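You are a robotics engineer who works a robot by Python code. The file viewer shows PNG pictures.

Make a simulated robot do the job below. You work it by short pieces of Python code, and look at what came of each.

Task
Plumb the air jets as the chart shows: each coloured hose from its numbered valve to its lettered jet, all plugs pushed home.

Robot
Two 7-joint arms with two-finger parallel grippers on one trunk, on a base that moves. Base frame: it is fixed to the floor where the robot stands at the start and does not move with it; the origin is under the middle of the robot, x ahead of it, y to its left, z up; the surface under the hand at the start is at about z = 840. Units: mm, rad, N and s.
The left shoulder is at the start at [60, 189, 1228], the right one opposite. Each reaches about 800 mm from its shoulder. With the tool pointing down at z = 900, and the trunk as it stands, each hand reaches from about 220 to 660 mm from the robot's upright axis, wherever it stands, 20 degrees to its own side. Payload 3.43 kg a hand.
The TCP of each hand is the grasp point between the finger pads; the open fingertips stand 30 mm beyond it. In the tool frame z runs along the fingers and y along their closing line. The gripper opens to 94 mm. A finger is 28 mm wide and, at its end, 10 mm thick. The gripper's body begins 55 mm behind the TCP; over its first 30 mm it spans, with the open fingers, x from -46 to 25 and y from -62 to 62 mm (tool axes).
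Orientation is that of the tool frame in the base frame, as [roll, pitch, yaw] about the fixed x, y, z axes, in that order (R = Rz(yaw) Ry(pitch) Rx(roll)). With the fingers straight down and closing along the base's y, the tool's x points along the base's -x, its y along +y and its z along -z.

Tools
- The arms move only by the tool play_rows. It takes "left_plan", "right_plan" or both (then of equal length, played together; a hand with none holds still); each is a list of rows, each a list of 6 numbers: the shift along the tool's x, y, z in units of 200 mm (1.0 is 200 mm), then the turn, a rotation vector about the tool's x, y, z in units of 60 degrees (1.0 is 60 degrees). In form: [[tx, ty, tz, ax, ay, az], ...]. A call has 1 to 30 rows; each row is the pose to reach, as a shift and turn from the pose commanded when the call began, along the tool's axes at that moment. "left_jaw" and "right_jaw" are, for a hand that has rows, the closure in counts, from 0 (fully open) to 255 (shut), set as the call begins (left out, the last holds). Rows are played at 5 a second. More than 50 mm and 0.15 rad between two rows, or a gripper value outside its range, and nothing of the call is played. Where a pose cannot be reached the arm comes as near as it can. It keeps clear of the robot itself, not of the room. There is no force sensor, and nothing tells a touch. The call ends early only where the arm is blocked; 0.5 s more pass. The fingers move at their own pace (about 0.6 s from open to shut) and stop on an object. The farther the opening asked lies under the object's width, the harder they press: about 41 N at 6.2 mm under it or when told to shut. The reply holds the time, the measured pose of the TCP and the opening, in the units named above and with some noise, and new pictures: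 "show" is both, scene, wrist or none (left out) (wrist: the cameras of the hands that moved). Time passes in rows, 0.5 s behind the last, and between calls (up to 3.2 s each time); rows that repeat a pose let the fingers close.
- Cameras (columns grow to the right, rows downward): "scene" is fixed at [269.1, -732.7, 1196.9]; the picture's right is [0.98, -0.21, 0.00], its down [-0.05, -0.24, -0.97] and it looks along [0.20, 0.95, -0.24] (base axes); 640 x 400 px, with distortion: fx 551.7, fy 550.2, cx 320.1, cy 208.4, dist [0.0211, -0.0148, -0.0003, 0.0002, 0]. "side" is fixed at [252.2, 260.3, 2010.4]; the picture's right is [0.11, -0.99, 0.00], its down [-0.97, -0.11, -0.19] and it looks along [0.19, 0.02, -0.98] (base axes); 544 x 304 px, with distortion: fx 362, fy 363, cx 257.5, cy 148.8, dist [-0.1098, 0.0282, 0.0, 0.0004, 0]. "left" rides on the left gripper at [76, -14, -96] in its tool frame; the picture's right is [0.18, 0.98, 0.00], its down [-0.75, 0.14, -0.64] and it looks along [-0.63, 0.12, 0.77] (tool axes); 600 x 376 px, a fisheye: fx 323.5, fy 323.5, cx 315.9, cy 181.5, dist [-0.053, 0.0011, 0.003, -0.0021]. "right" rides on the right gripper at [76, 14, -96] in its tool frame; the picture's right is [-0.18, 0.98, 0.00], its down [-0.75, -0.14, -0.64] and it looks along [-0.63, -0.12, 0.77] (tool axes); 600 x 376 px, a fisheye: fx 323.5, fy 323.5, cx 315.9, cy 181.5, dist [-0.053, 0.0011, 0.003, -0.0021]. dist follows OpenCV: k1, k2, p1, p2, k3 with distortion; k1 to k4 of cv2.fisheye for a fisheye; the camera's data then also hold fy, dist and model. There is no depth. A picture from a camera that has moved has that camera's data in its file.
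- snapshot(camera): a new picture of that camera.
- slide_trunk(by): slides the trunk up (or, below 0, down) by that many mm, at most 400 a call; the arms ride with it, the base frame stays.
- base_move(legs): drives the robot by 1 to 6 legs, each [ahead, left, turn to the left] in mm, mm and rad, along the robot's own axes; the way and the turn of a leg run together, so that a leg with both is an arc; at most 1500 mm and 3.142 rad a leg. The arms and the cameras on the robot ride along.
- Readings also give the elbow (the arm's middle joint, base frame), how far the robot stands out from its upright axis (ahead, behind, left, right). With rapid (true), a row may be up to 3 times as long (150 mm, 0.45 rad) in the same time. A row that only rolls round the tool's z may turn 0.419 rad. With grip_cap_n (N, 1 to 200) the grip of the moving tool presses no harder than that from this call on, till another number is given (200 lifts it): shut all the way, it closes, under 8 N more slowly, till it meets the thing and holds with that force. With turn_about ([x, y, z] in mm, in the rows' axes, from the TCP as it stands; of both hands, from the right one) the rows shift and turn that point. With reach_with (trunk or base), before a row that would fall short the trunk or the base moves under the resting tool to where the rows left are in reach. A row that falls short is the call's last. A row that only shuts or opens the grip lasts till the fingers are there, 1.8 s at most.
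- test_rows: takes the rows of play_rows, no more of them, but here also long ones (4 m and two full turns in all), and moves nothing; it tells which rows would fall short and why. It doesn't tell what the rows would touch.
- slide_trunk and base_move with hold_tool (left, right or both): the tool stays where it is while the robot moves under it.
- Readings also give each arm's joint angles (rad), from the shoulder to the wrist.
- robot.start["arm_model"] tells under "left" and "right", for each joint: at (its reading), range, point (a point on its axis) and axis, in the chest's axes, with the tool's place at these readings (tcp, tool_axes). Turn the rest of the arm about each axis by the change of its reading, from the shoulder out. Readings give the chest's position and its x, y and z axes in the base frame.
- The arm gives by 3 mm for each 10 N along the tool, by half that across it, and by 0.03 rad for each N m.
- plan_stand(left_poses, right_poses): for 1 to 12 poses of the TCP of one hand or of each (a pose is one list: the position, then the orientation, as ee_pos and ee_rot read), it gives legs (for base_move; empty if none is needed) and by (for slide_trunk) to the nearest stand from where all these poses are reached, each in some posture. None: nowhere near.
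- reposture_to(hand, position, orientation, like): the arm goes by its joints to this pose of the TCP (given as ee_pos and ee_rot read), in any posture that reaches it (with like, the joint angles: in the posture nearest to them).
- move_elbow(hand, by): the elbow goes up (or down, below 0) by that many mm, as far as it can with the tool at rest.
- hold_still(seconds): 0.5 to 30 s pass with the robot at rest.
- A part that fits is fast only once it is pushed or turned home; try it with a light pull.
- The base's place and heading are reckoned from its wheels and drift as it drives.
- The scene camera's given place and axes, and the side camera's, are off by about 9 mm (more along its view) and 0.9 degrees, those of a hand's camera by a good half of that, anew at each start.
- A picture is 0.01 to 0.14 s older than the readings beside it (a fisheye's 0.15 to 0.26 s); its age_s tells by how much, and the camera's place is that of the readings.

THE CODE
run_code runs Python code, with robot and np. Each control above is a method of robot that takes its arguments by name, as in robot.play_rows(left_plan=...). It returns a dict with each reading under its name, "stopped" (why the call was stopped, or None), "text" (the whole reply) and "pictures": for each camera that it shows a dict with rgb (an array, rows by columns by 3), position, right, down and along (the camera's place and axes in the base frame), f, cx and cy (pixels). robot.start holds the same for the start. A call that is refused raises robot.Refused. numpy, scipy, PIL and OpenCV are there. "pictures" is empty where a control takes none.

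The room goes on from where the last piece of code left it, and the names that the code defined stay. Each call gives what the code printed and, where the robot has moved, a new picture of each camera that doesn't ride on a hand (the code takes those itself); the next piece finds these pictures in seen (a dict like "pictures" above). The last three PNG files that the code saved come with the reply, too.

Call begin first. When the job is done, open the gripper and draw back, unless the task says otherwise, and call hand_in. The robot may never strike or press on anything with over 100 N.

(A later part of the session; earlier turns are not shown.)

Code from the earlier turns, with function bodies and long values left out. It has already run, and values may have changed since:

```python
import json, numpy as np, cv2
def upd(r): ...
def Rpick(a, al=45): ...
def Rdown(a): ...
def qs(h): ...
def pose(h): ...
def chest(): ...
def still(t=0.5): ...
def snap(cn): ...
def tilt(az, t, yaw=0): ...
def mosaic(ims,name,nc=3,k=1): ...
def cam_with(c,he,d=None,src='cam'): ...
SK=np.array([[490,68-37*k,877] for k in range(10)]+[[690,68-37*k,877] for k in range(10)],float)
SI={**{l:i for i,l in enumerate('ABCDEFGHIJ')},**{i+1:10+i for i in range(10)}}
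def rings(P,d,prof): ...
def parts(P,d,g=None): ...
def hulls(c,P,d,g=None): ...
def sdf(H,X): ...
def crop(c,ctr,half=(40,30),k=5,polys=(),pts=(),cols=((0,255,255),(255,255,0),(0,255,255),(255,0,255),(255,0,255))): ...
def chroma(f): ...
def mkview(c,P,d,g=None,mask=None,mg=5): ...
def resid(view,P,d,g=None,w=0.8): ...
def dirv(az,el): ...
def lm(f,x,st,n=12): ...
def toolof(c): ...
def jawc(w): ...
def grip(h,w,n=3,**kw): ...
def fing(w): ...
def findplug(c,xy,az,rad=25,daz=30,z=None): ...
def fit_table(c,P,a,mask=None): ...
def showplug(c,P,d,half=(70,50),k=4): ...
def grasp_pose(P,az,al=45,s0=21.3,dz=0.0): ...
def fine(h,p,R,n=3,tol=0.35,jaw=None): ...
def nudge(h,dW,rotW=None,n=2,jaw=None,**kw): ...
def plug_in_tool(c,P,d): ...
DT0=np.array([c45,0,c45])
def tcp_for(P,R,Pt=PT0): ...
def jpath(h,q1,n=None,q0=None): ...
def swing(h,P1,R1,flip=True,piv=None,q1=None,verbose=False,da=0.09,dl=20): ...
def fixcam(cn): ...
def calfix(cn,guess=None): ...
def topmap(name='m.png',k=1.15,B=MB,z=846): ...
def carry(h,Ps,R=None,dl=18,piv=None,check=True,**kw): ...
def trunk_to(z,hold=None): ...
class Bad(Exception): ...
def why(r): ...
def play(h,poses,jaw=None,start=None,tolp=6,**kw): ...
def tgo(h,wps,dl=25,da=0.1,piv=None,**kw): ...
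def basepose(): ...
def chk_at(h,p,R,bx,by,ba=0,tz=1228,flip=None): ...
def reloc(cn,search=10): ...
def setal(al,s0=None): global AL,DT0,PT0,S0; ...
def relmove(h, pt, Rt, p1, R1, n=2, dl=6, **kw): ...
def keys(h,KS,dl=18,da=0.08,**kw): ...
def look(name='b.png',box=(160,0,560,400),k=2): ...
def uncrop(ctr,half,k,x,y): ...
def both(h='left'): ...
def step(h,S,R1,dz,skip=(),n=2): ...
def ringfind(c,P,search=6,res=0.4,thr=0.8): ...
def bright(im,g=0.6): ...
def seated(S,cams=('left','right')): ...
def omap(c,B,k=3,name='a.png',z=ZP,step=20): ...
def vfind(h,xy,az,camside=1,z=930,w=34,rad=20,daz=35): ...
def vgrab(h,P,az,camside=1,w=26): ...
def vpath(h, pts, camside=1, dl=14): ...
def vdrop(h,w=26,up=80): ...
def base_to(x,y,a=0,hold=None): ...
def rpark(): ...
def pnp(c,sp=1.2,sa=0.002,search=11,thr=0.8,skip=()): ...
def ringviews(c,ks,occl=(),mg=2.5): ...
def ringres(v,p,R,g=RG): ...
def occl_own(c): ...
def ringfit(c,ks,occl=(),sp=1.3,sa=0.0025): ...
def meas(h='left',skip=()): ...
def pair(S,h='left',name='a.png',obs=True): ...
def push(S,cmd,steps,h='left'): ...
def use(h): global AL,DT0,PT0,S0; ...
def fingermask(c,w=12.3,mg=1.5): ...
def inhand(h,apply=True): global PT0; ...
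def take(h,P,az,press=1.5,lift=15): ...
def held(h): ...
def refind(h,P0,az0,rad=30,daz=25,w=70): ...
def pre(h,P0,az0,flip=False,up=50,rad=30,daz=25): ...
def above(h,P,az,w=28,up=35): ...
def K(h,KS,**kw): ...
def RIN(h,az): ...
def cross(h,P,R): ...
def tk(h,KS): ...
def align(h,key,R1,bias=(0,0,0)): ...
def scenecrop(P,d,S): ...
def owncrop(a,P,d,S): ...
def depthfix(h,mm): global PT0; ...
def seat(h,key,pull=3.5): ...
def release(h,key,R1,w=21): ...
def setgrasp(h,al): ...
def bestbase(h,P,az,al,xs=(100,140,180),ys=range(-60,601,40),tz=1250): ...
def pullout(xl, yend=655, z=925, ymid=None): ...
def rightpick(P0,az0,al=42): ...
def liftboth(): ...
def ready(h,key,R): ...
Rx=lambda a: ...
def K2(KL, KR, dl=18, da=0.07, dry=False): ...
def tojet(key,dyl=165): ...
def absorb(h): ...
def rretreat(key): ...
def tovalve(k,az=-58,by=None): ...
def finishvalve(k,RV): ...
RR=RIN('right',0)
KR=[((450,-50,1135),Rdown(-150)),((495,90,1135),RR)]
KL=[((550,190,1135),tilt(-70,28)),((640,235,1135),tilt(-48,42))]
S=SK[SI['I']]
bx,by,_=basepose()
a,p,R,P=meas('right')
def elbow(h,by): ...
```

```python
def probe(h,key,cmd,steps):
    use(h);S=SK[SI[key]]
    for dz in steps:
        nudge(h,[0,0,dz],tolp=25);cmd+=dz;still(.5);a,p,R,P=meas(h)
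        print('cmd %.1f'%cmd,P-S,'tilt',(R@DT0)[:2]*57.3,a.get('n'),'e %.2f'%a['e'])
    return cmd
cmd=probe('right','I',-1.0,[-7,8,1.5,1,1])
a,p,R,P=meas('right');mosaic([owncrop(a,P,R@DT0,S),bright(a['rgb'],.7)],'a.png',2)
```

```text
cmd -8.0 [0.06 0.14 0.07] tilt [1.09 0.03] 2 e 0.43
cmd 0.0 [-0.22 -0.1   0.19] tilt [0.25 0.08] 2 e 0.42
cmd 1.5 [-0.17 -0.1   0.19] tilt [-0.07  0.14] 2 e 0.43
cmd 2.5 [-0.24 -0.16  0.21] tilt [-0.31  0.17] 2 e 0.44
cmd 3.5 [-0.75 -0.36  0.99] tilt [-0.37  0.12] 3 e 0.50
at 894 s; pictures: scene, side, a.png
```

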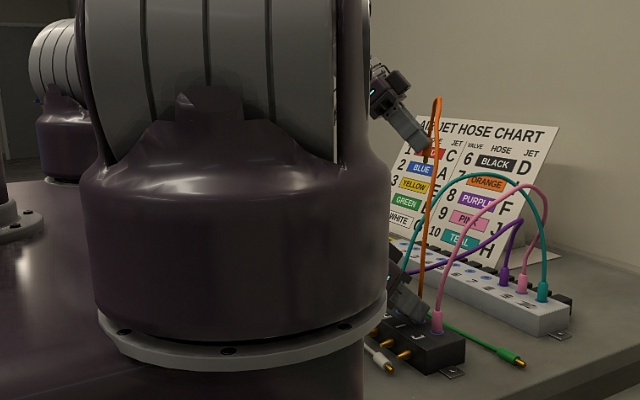

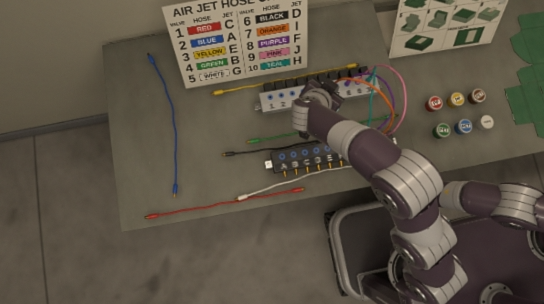

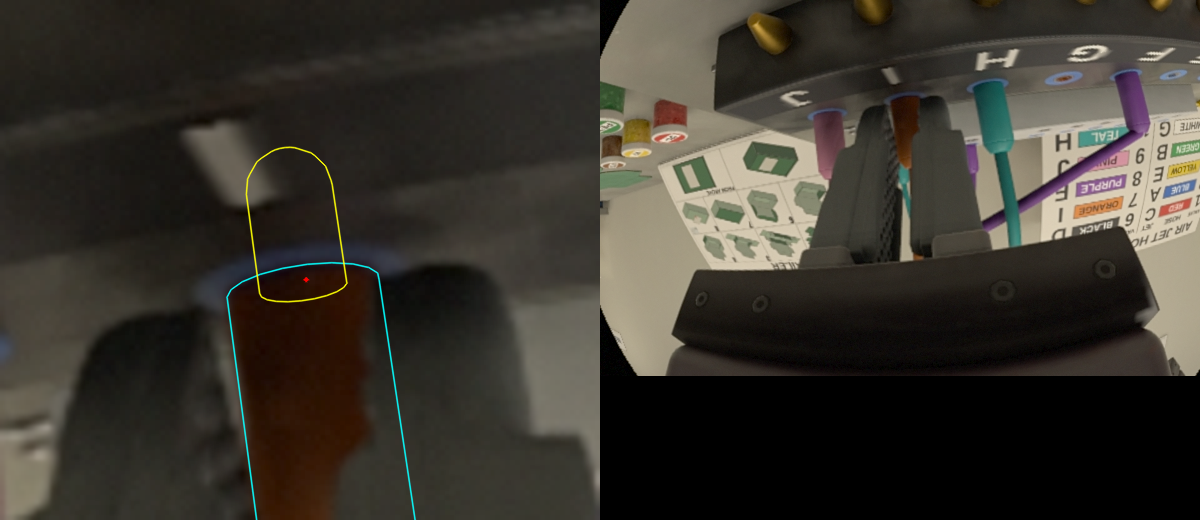

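```python
cmd=probe('right','I',cmd,[-9,-3.5,7.5])
def seat(h,key,pull=2.2):
    use(h);S=SK[SI[key]];a,p,R,P=meas(h);cmd=(P-S)[2];log=[]
    def mv(dz):
        nonlocal cmd
        nudge(h,[0,0,dz],tolp=25);cmd+=dz;a,p,R,P=meas(h);log.append('%.1f:%s'%(cmd,np.round(P-S,1).tolist()));return (P-S)[2]
    mv(11.5-cmd);z=mv(-3);z=mv(-2.5)
    if z>10.8:
        print(log);mv(14-cmd+3);raise Bad('tip did not enter')
    for dz in(-4,-4,-3,-2.5): z0=z;z=mv(dz)
    while abs(z-z0)>0.35 and cmd>-13: z0=z;z=mv(-2)
    zs=z;mv(-cmd);zp=mv(pull);ok=zp-zs<0.6
    mv(-7.5-cmd);z=mv(6)
    print('  ',' '.join(log));print('  seated at %.2f, in pull %.2f, end %.2f'%(zs,zp,z),'HOLDS' if ok else 'MOVED IN PULL');return ok and abs(zs)<1.3 and z-zs<0.5
mosaic([release('right','I',RR,19),crop(snap('scene'),(450,220),(130,125),2)],'a.png',2)
```

```text
cmd -5.5 [-0.38 -0.13  0.14] tilt [ 0.74 -0.03] 2 e 0.42
cmd -9.0 [ 0.23  0.12 -0.04] tilt [1.23 0.05] 2 e 0.44
cmd -1.5 [-0.46 -0.19  0.26] tilt [ 0.37 -0.12] 2 e 0.42
at 906 s; pictures: scene, side, a.png
```

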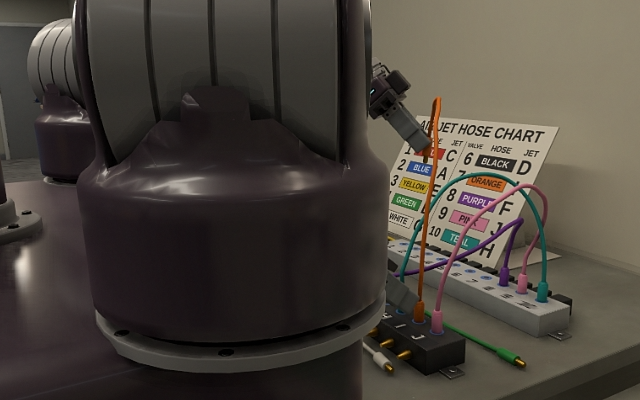

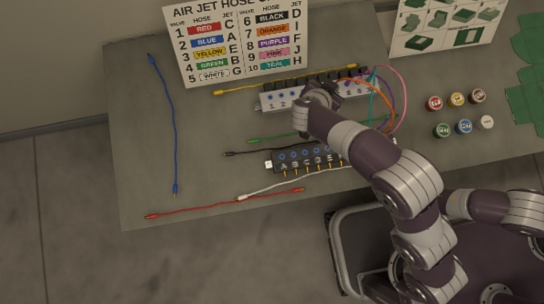

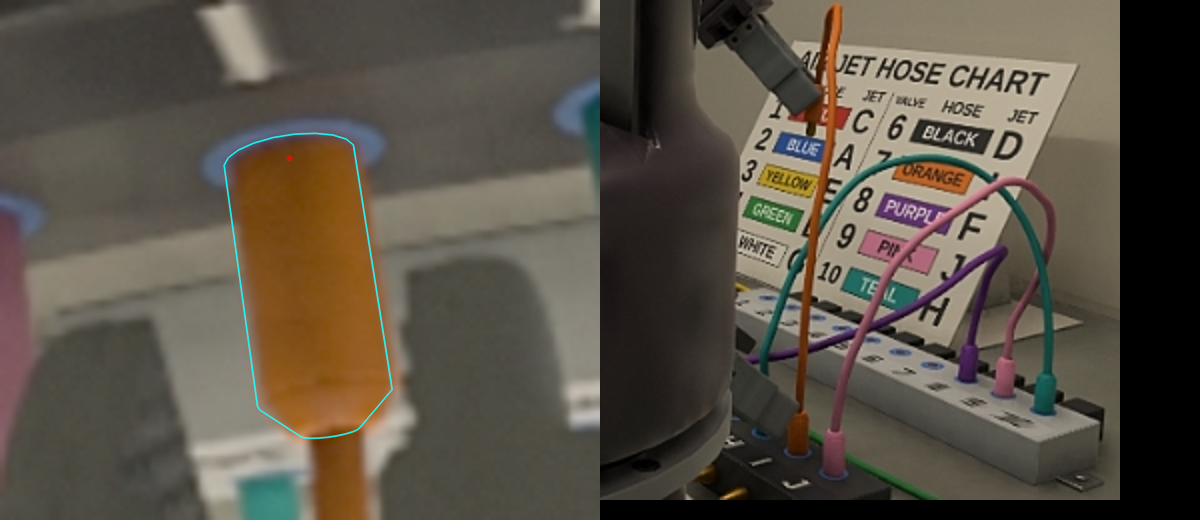

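```python
import types
print(pose('left')); print(pose('right')); print(chest()); print(basepose())
names=[k for k,v in globals().items() if isinstance(v,types.FunctionType)]
print(names)
```

```text
(array([ 603.66,  -65.59, 1113.98]), array([[-0.5 ,  0.73,  0.46],
       [ 0.54,  0.68, -0.49],
       [-0.67, -0.  , -0.74]]))
(array([ 448.08, -228.95,  930.28]), array([[-0.66, -0.01,  0.76],
       [-0.  ,  1.  ,  0.01],
       [-0.76,  0.  , -0.66]]))
(array([  63.83, -364.86, 1213.78]), array([[ 1., -0.,  0.],
       [ 0.,  1.,  0.],
       [-0., -0.,  1.]]))
(np.float64(57.36821243345979), np.float64(-365.57597941061374), np.float64(0.006100652838057996))
['least_squares', 'RM', 'rpy', 'camR', 'ray', 'proj', 'onz', 'tri', 'save', 'f1', 'f2', 'fk_chest', 'ortho', 'grid', 'upd', 'pose', 'rowof', 'interp', 'play', 'path', 'go', 'test', 'snap', 'toolR', 'mk', 'ik_all', 'best', 'dvec', 'Rpick', 'Rins', 'table', 'Rdown', 'qs', 'Rz', 'chest', 'still', 'setcam', 'place', 'chk', 'tilt', 'fkW', 'pickq', 'sweep', 'jgo', 'mosaic', 'blueness', 'patch', 'ringfind', 'socks', 'detect', 'cam_with', 'ba', 'pnp', 'rings', 'parts', 'hulls', 'sdf', 'crop', 'chroma', 'mkview', 'resid', 'dirv', 'f', 'keys', 'lm', 'toolof', 'jawc', 'grip', 'fing', 'findplug', 'fit_table', 'showplug', 'grasp_pose', 'fine', 'nudge', 'plug_in_tool', 'tcp_for', 'jpath', 'swing', 'fixcam', 'calfix', 'topmap', 'carry', 'trunk_to', 'why', 'tgo', 'basepose', 'chk_at', 'base_to', 'reloc', 'setal', 'pre', 'relmove', 'take', 'look', 'uncrop', 'both', 'meas', 'step', 'pair', 'bright', 'seated', 'omap', 'vfind', 'vgrab', 'vpath', 'vdrop', 'rpark', 'ringviews', 'ringres', 'ringfit', 'occl_own', 'push', 'use', 'setgrasp', 'fingermask', 'inhand', 'held', 'refind', 'above', 'K', 'RIN', 'cross', 'tk', 'align', 'scenecrop',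 'owncrop', 'depthfix', 'seat', 'release', 'rretreat', 'bestbase', 'pullout', 'rightpick', 'liftboth', 'tojet', 'ready', 'Rx', 'K2', 'absorb', 'tovalve', 'finishvalve', 'elbow', 'probe']
at 906 s; pictures: none, as the robot has not moved
```

```python
trunk_to(1250,'both')
rretreat('I')
print(held('left'),qs('left'),qs('right'))
look()
```

```text
right [ 395. -248. 1127.] [-0.83  0.27  0.44  1.48 -0.    0.95  0.83] span 283
[ 618.95  -80.17 1079.01] [ 0.5   0.82 -0.07  1.73  1.11  0.81 -2.19] [ 0.8   0.1   0.42  1.95 -0.    0.68 -0.79]
at 919 s; pictures: scene, side, b.png
```

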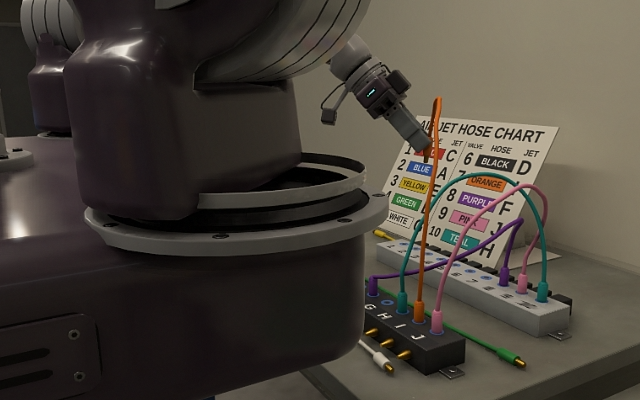

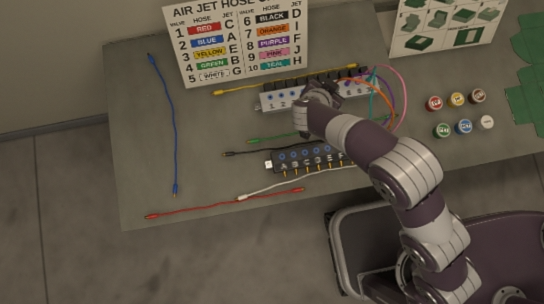

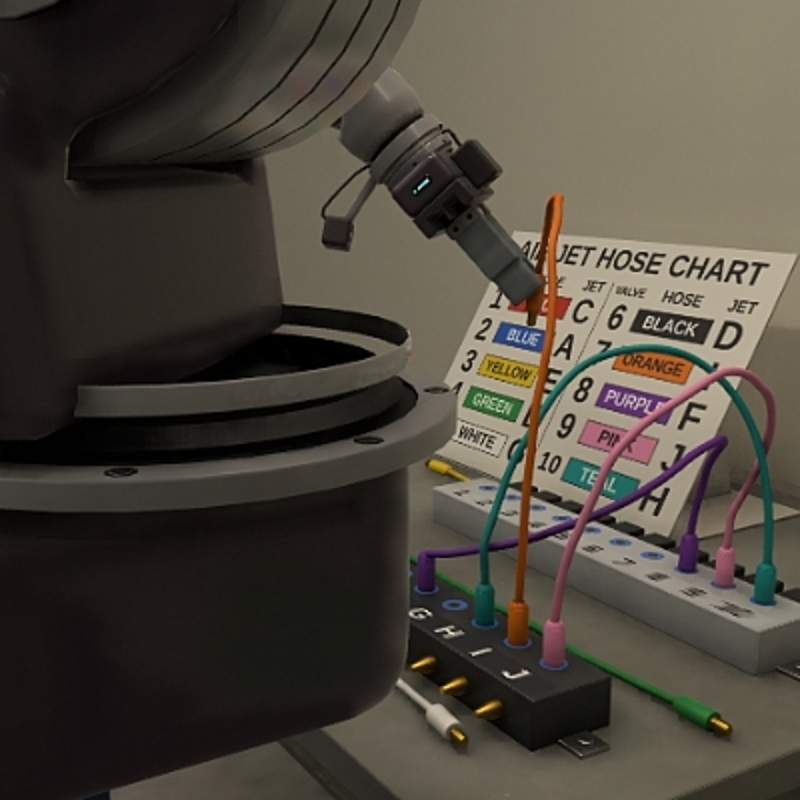

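```python
RV=tovalve(7)
absorb('left')
ready('left',7,RV)
look()
```

```text
base [154.89 -57.77  -0.  ] 
left [ 689. -152.  917.] [-0.33  0.99  0.43  1.44  2.25  0.64 -2.86] span 458
above 7 [-2.68  2.81 40.39] 3 0.2112905355114338
absorb [-0.46  1.75 -1.  ]
  in hand: axial -0.11 lateral 0.06 e 0.85
  dz 24.0 -> [-0.54 -0.69 25.87] tilt [ 0.1  -0.05] n 4 e 0.22
  dz 19.0 -> [-0.06  0.28 18.12] tilt [ 0.09 -0.04] n 4 e 0.25
  dz 16.5 -> [ 0.15 -0.29 17.1 ] tilt [-0.27  0.14] n 4 e 0.25
at 940 s; pictures: scene, side, a.png, b.png
```

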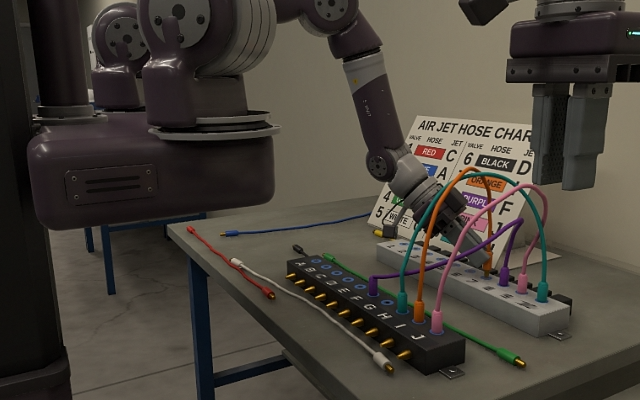

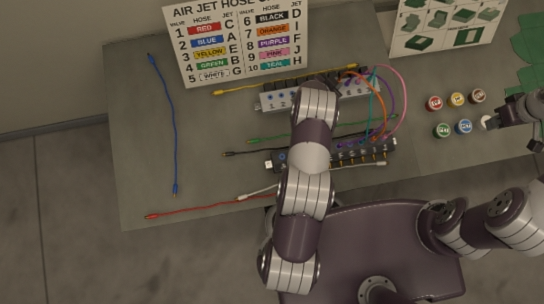

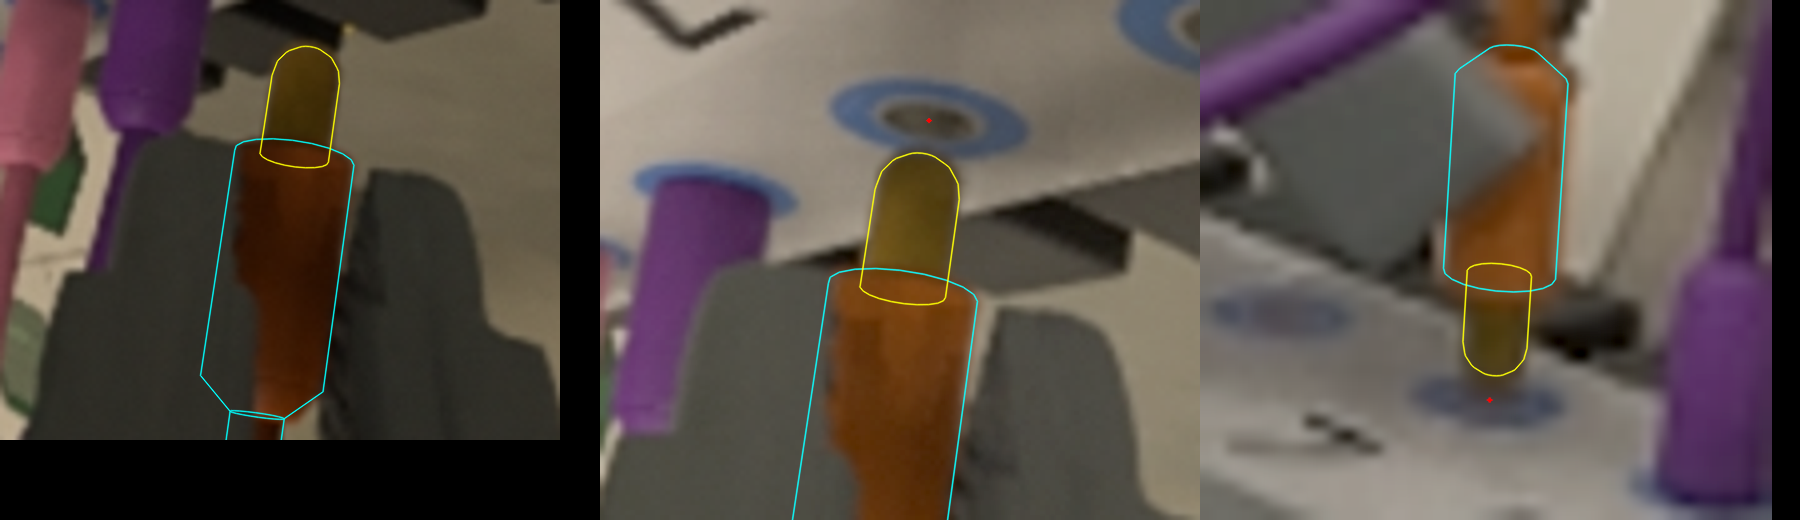

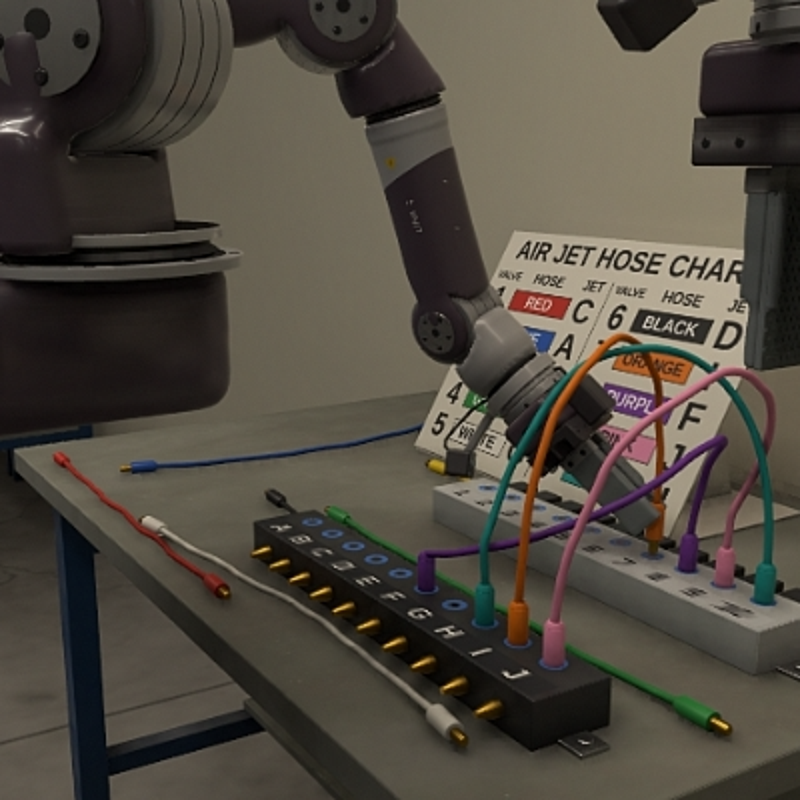

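```python
finishvalve(7,RV)
look()
```

```text
11.5:[1.2, -0.5, 12.3] 8.5:[0.5, -0.5, 9.3] 6.0:[0.4, -0.5, 6.8] 2.0:[0.4, -0.5, 5.4] -2.0:[0.4, -0.4, 1.1] -5.0:[0.4, -0.4, -0.0] -7.5:[0.5, -0.3, -0.1] 0.0:[0.5, -0.3, -0.1] 2.2:[0.5, -0.4, -0.0] -7.5:[0.4, -0.4, 0.0] -1.5:[0.5, -0.4, -0.1]
  seated at -0.10, in pull -0.01, end -0.11 HOLDS
at 954 s; pictures: scene, side, a.png, b.png
```

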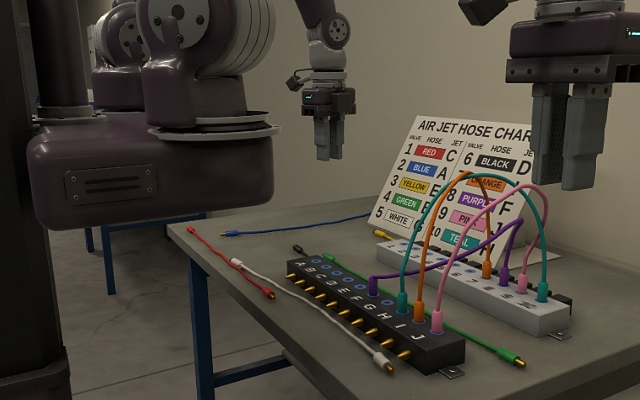

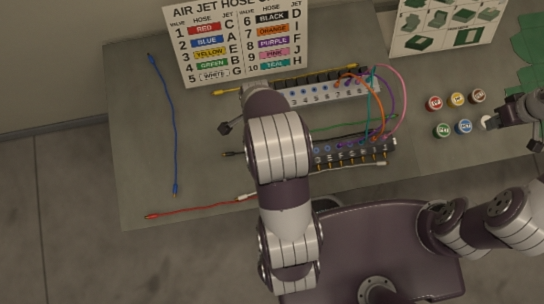

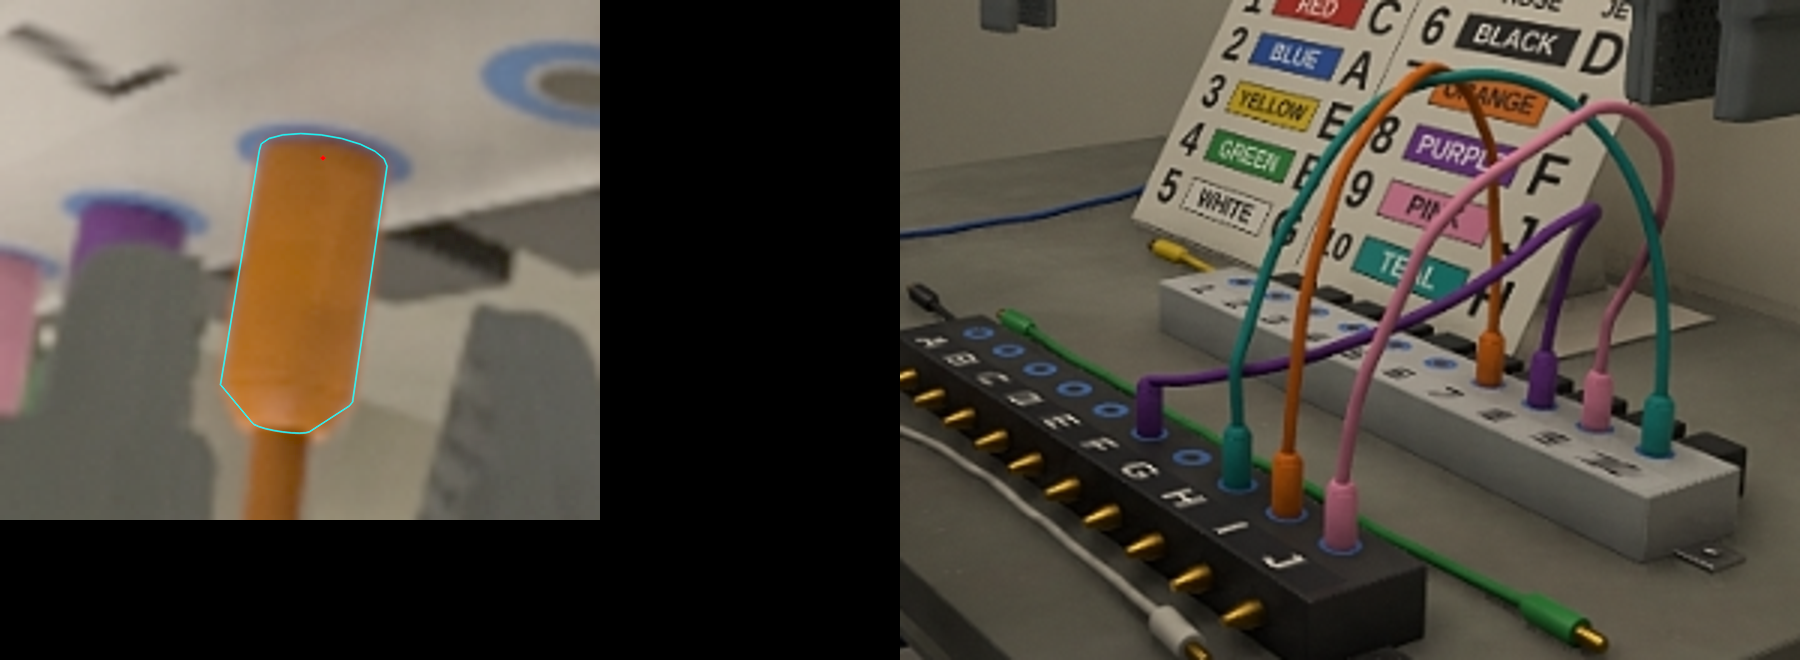

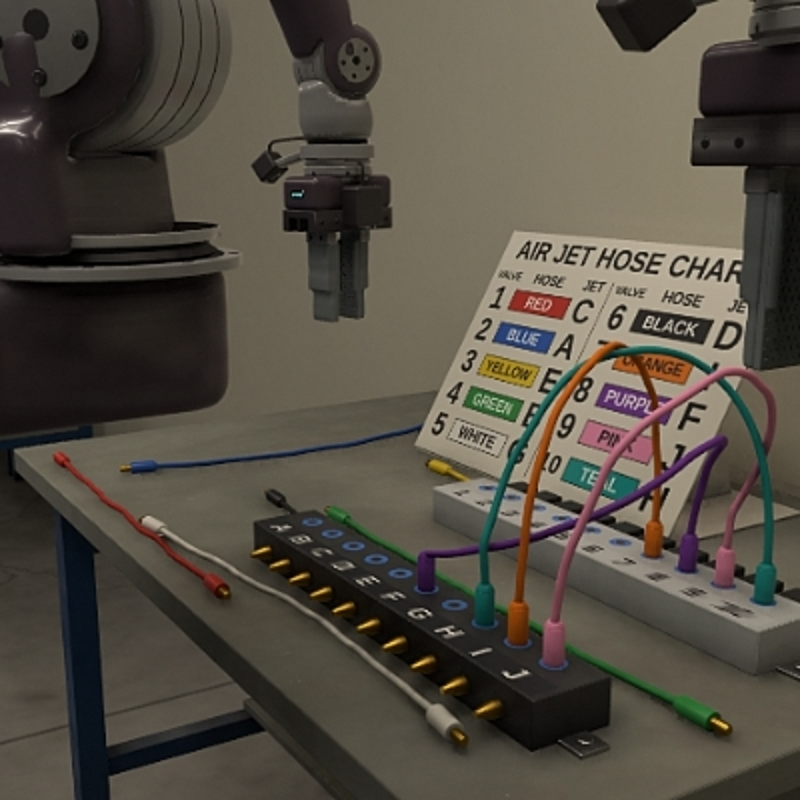

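```python
print(bestbase('left',(535,243),88,42))
print(chest()[0])
setgrasp('left',42)
base_to(175,-40)
P,az=pre('left',(535,243),88)
```

```text
[(0.27, 180, 20), (0.25, 180, 60), (0.25, 180, -20), (0.24, 180, -60), (0.24, 140, -20), (0.23, 140, -60)]
[ 155.14  -57.17 1261.88]
base [175.03 -37.55  -0.01] 
found 3.2 [536.08 243.93 848.  ] 85.6946572866043 0.5843978728104468 [-0.24  0.91  0.51  1.8  -1.45  0.72  0.11]
at 961 s; pictures: scene, side, a.png
```

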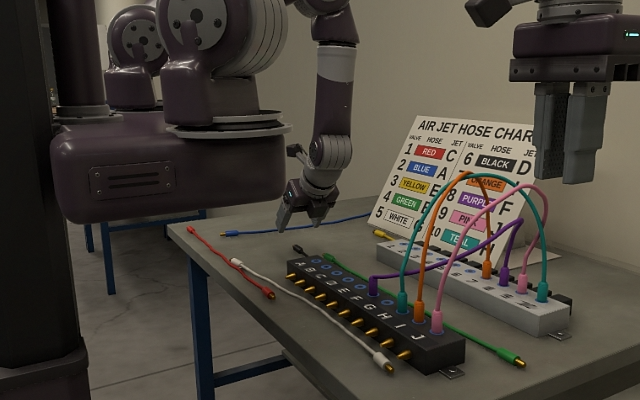

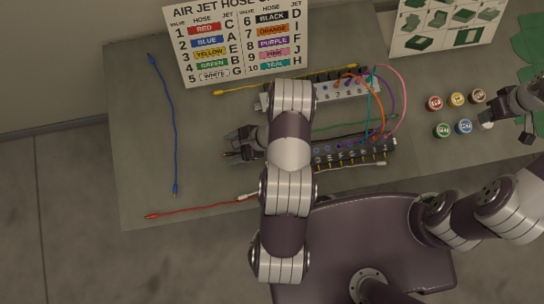

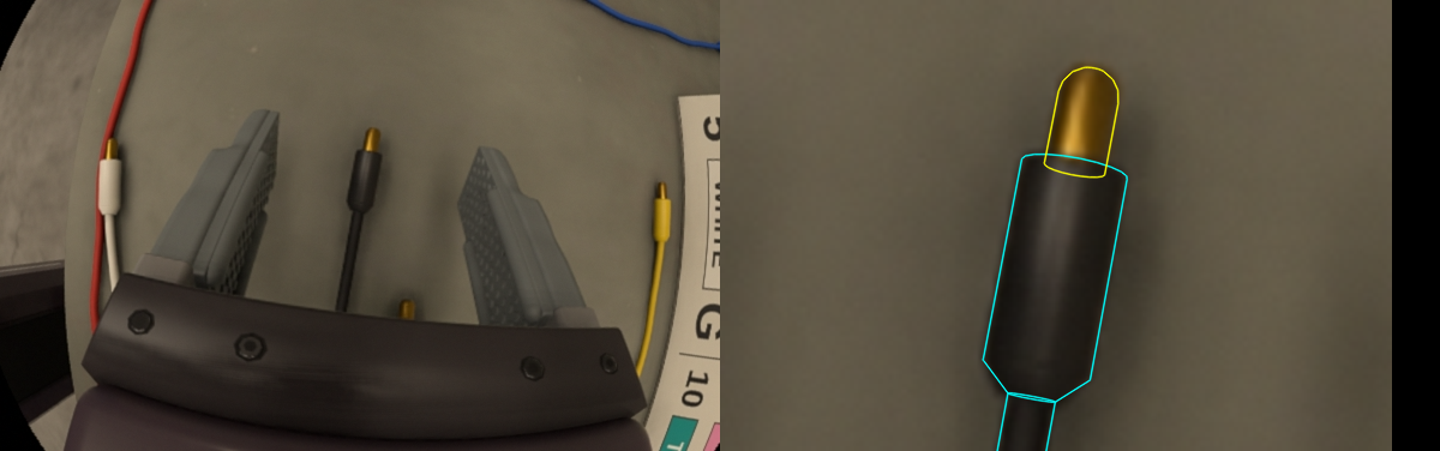

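```python
above('left',P,az);take('left',P,az)
```

```text
at [536.46 243.54 848.  ] 85.7 0.63 tool err [-0.32 -0.38 15.7 ]
  at [537.43 244.06 848.  ] 85.5 0.7 tool err [ 0.21 -0.08  4.36]
  before closing: err [ 0.94  0.38 -1.3 ] [-0.24  1.07  0.55  1.64 -1.53  0.72  0.18]
  opening 12.3
  in hand: axial 0.28 lateral -0.09 e 0.84
at 967 s; pictures: scene, side, a.png
```

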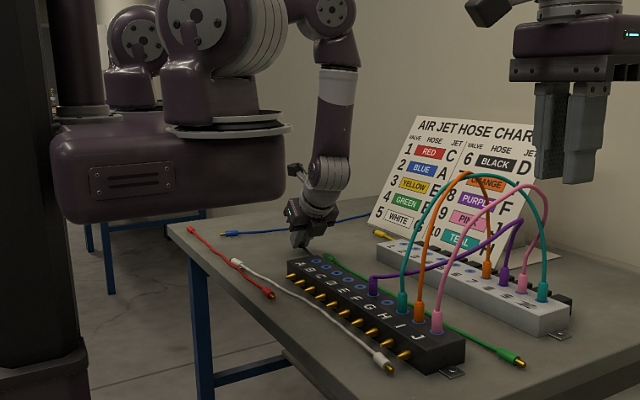

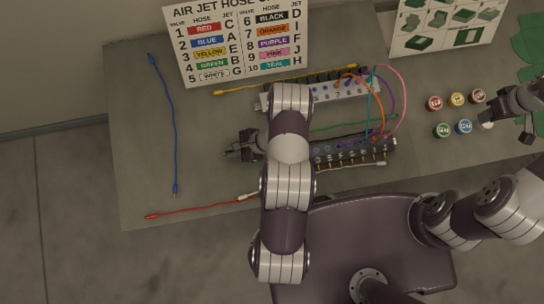

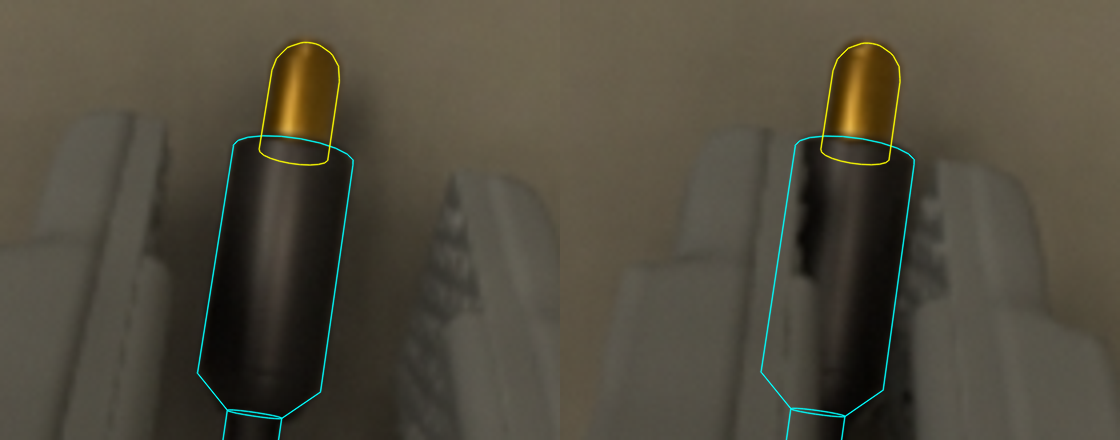

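```python
pullout(533)
topmap()
```

```text
left [571. 263. 926.] [ 0.31  1.01 -0.21  2.18 -0.02  0.16 -1.85] span 754
base [134.96 304.25   0.01] 
base [133.72 504.2    0.01] 
left [533. 657. 926.] [ 0.26  0.93  0.13  1.99  1.21  0.59 -2.97] span 612
at 982 s; pictures: scene, side, m.png
```

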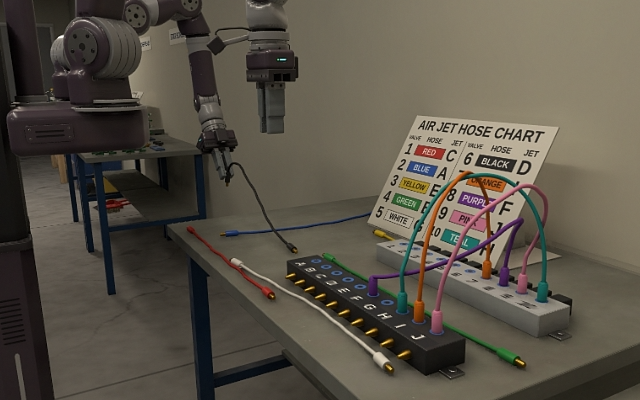

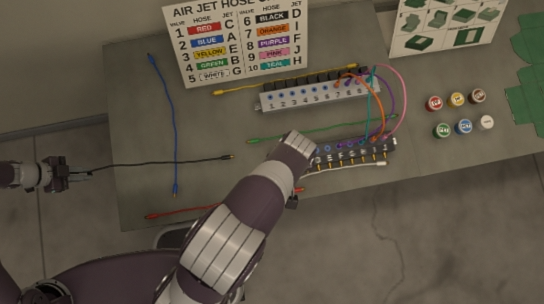

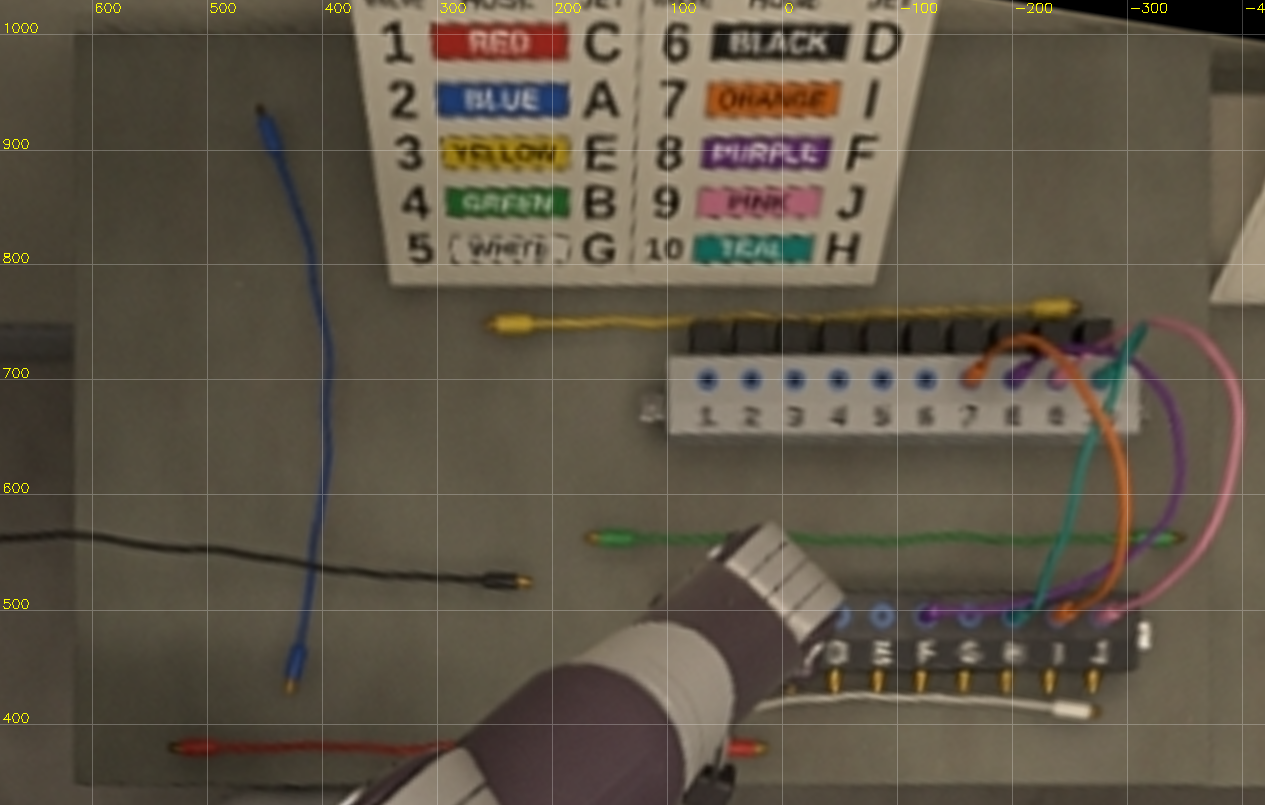

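```python
rightpick((525,231),-92)
```

```text
found 3.4 [525.35 228.32 848.  ] -91.87021201160076 0.5901955141532841 [-0.25  1.07  0.36  1.69 -1.25  0.74 -0.05]
  at [526.32 227.43 848.  ] -92.0 0.66 tool err [ 0.04 -0.21 15.12]
  at [525.62 228.83 848.  ] -92.0 0.64 tool err [-0.1  -0.    4.43]
  before closing: err [-0.41  0.15 -0.87] [-0.24  1.22  0.38  1.54 -1.3   0.73  0.01]
  opening 12.2
  in hand: axial 2.08 lateral 0.02 e 0.83
at 994 s; pictures: scene, side, f.png, a.png
```

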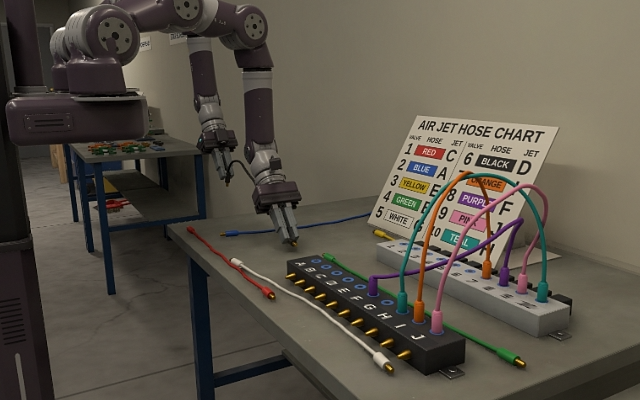

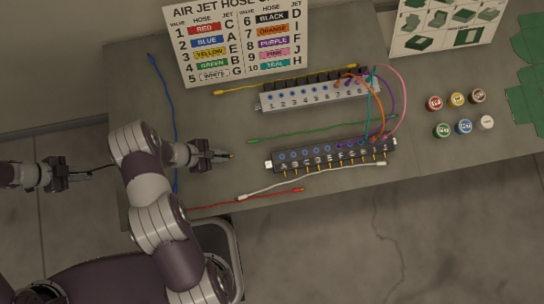

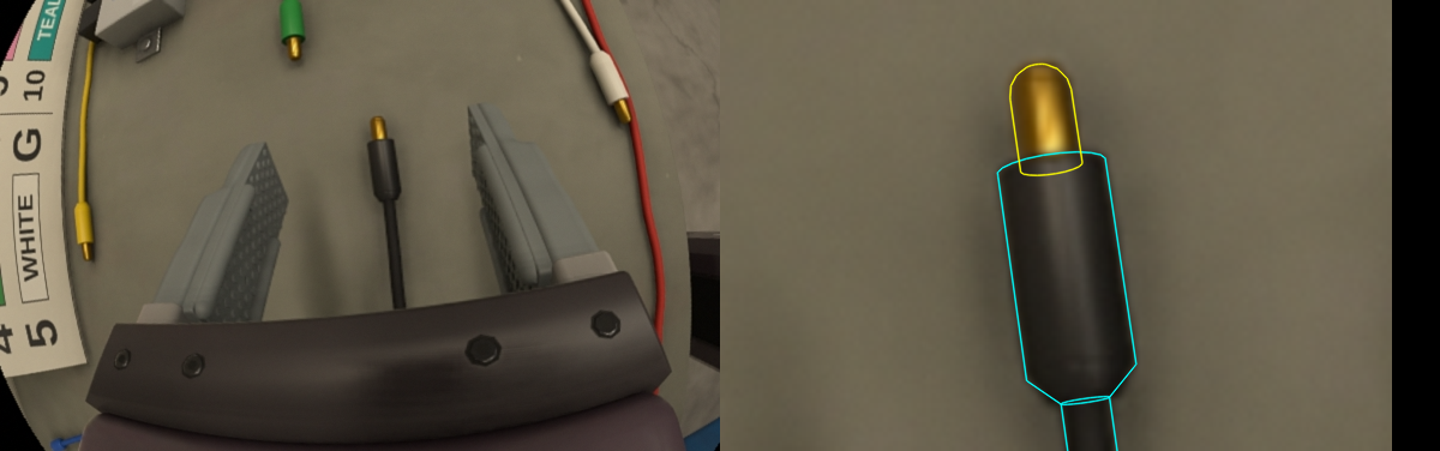

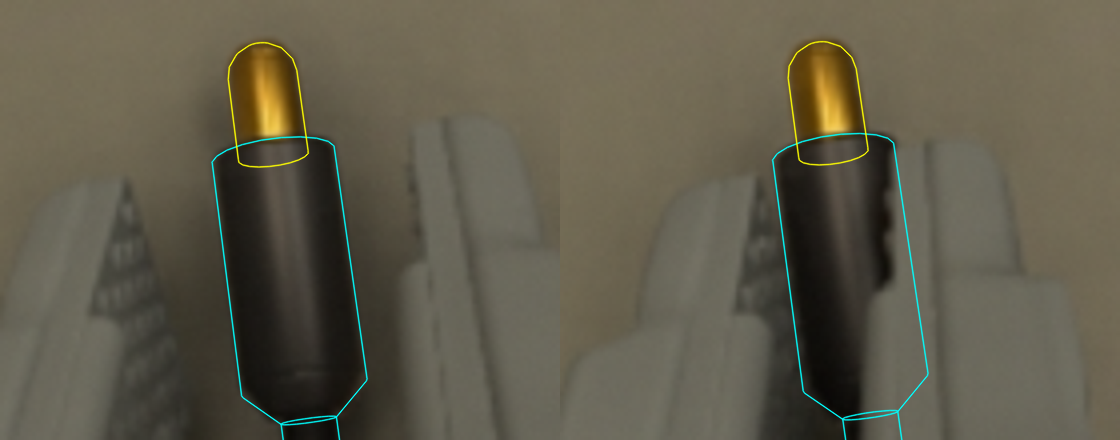

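```python
def liftboth():
    x=held('right')[0]
    K('right',[((x-10,260,920),Rpick(-90,20)),((590,300,1000),Rdown(-100))])
    K('left',[((620,590,1040),tilt(-85,35))])
    trunk_to(1330,'both')
    K('right',[((570,300,1110),Rdown(-170))])
    K('left',[((690,510,1135),tilt(-70,42))])
    RR=RIN('right',0)
    K2([((700,640,1135),tilt(-60,42)),((705,785,1135),tilt(-50,43))],[((560,470,1120),tilt(0,12)),((560,630,1135),RR)])
    return RR
RR=liftboth()
look(box=(0,0,400,400))
```

```text
right [590. 300. 999.] [ 0.02  0.84 -0.09  1.98  0.    0.41 -1.41] span 369
left [ 619.  588. 1039.] [ 0.07  0.79  0.05  1.82  1.01  0.74 -2.42] span 293
right [ 571.  300. 1110.] [ 0.04  0.67 -0.12  2.05  0.01  0.55 -0.22] span 302
left [ 691.  508. 1136.] [-0.08  0.81  0.01  1.7   1.23  0.7  -2.16] span 242
left [ 704.  788. 1134.] [ 0.49  0.86  0.04  1.58  1.1   0.85 -2.21]
right [ 558.  632. 1135.] [-1.04  0.52  0.41  1.81 -1.69  0.71  2.58]
at 1012 s; pictures: scene, side, b.png
```

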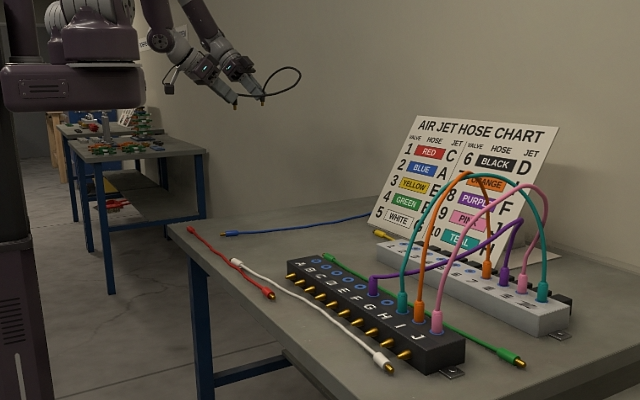

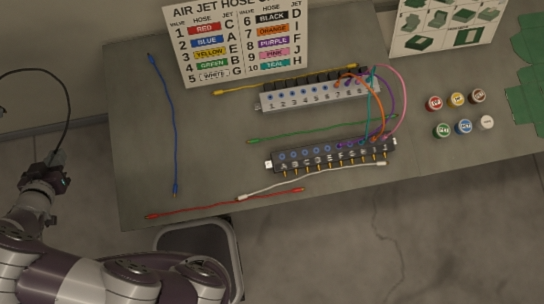

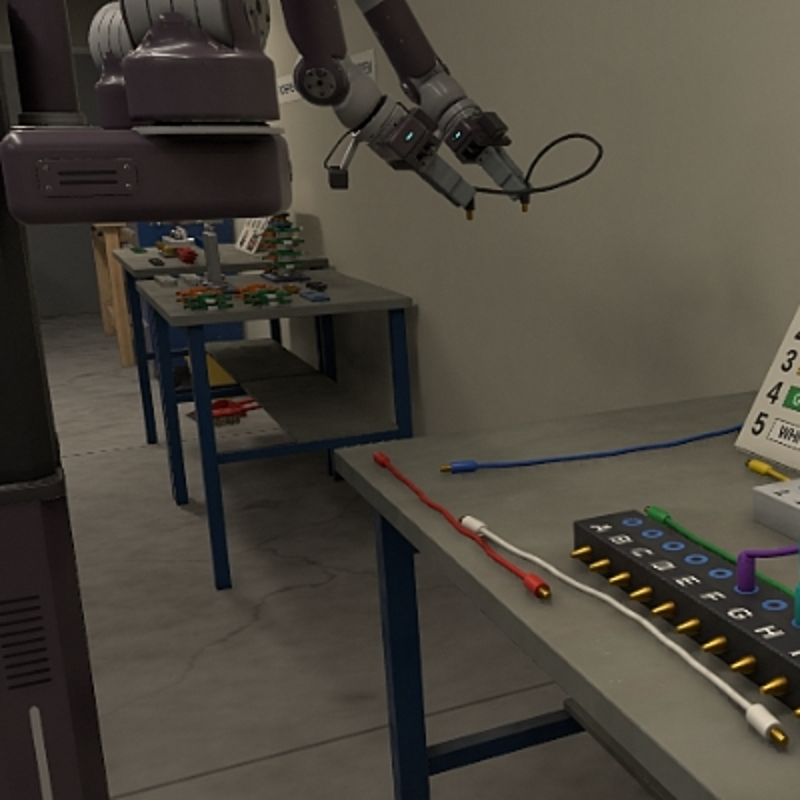

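```python
c=snap('scene');cl=snap('left');cr=snap('right')
mosaic([bright(crop(c,(245,88),(65,42),6)),cl,cr],'a.png',2,1.2)
```

```text
at 1012 s; pictures: a.png
```

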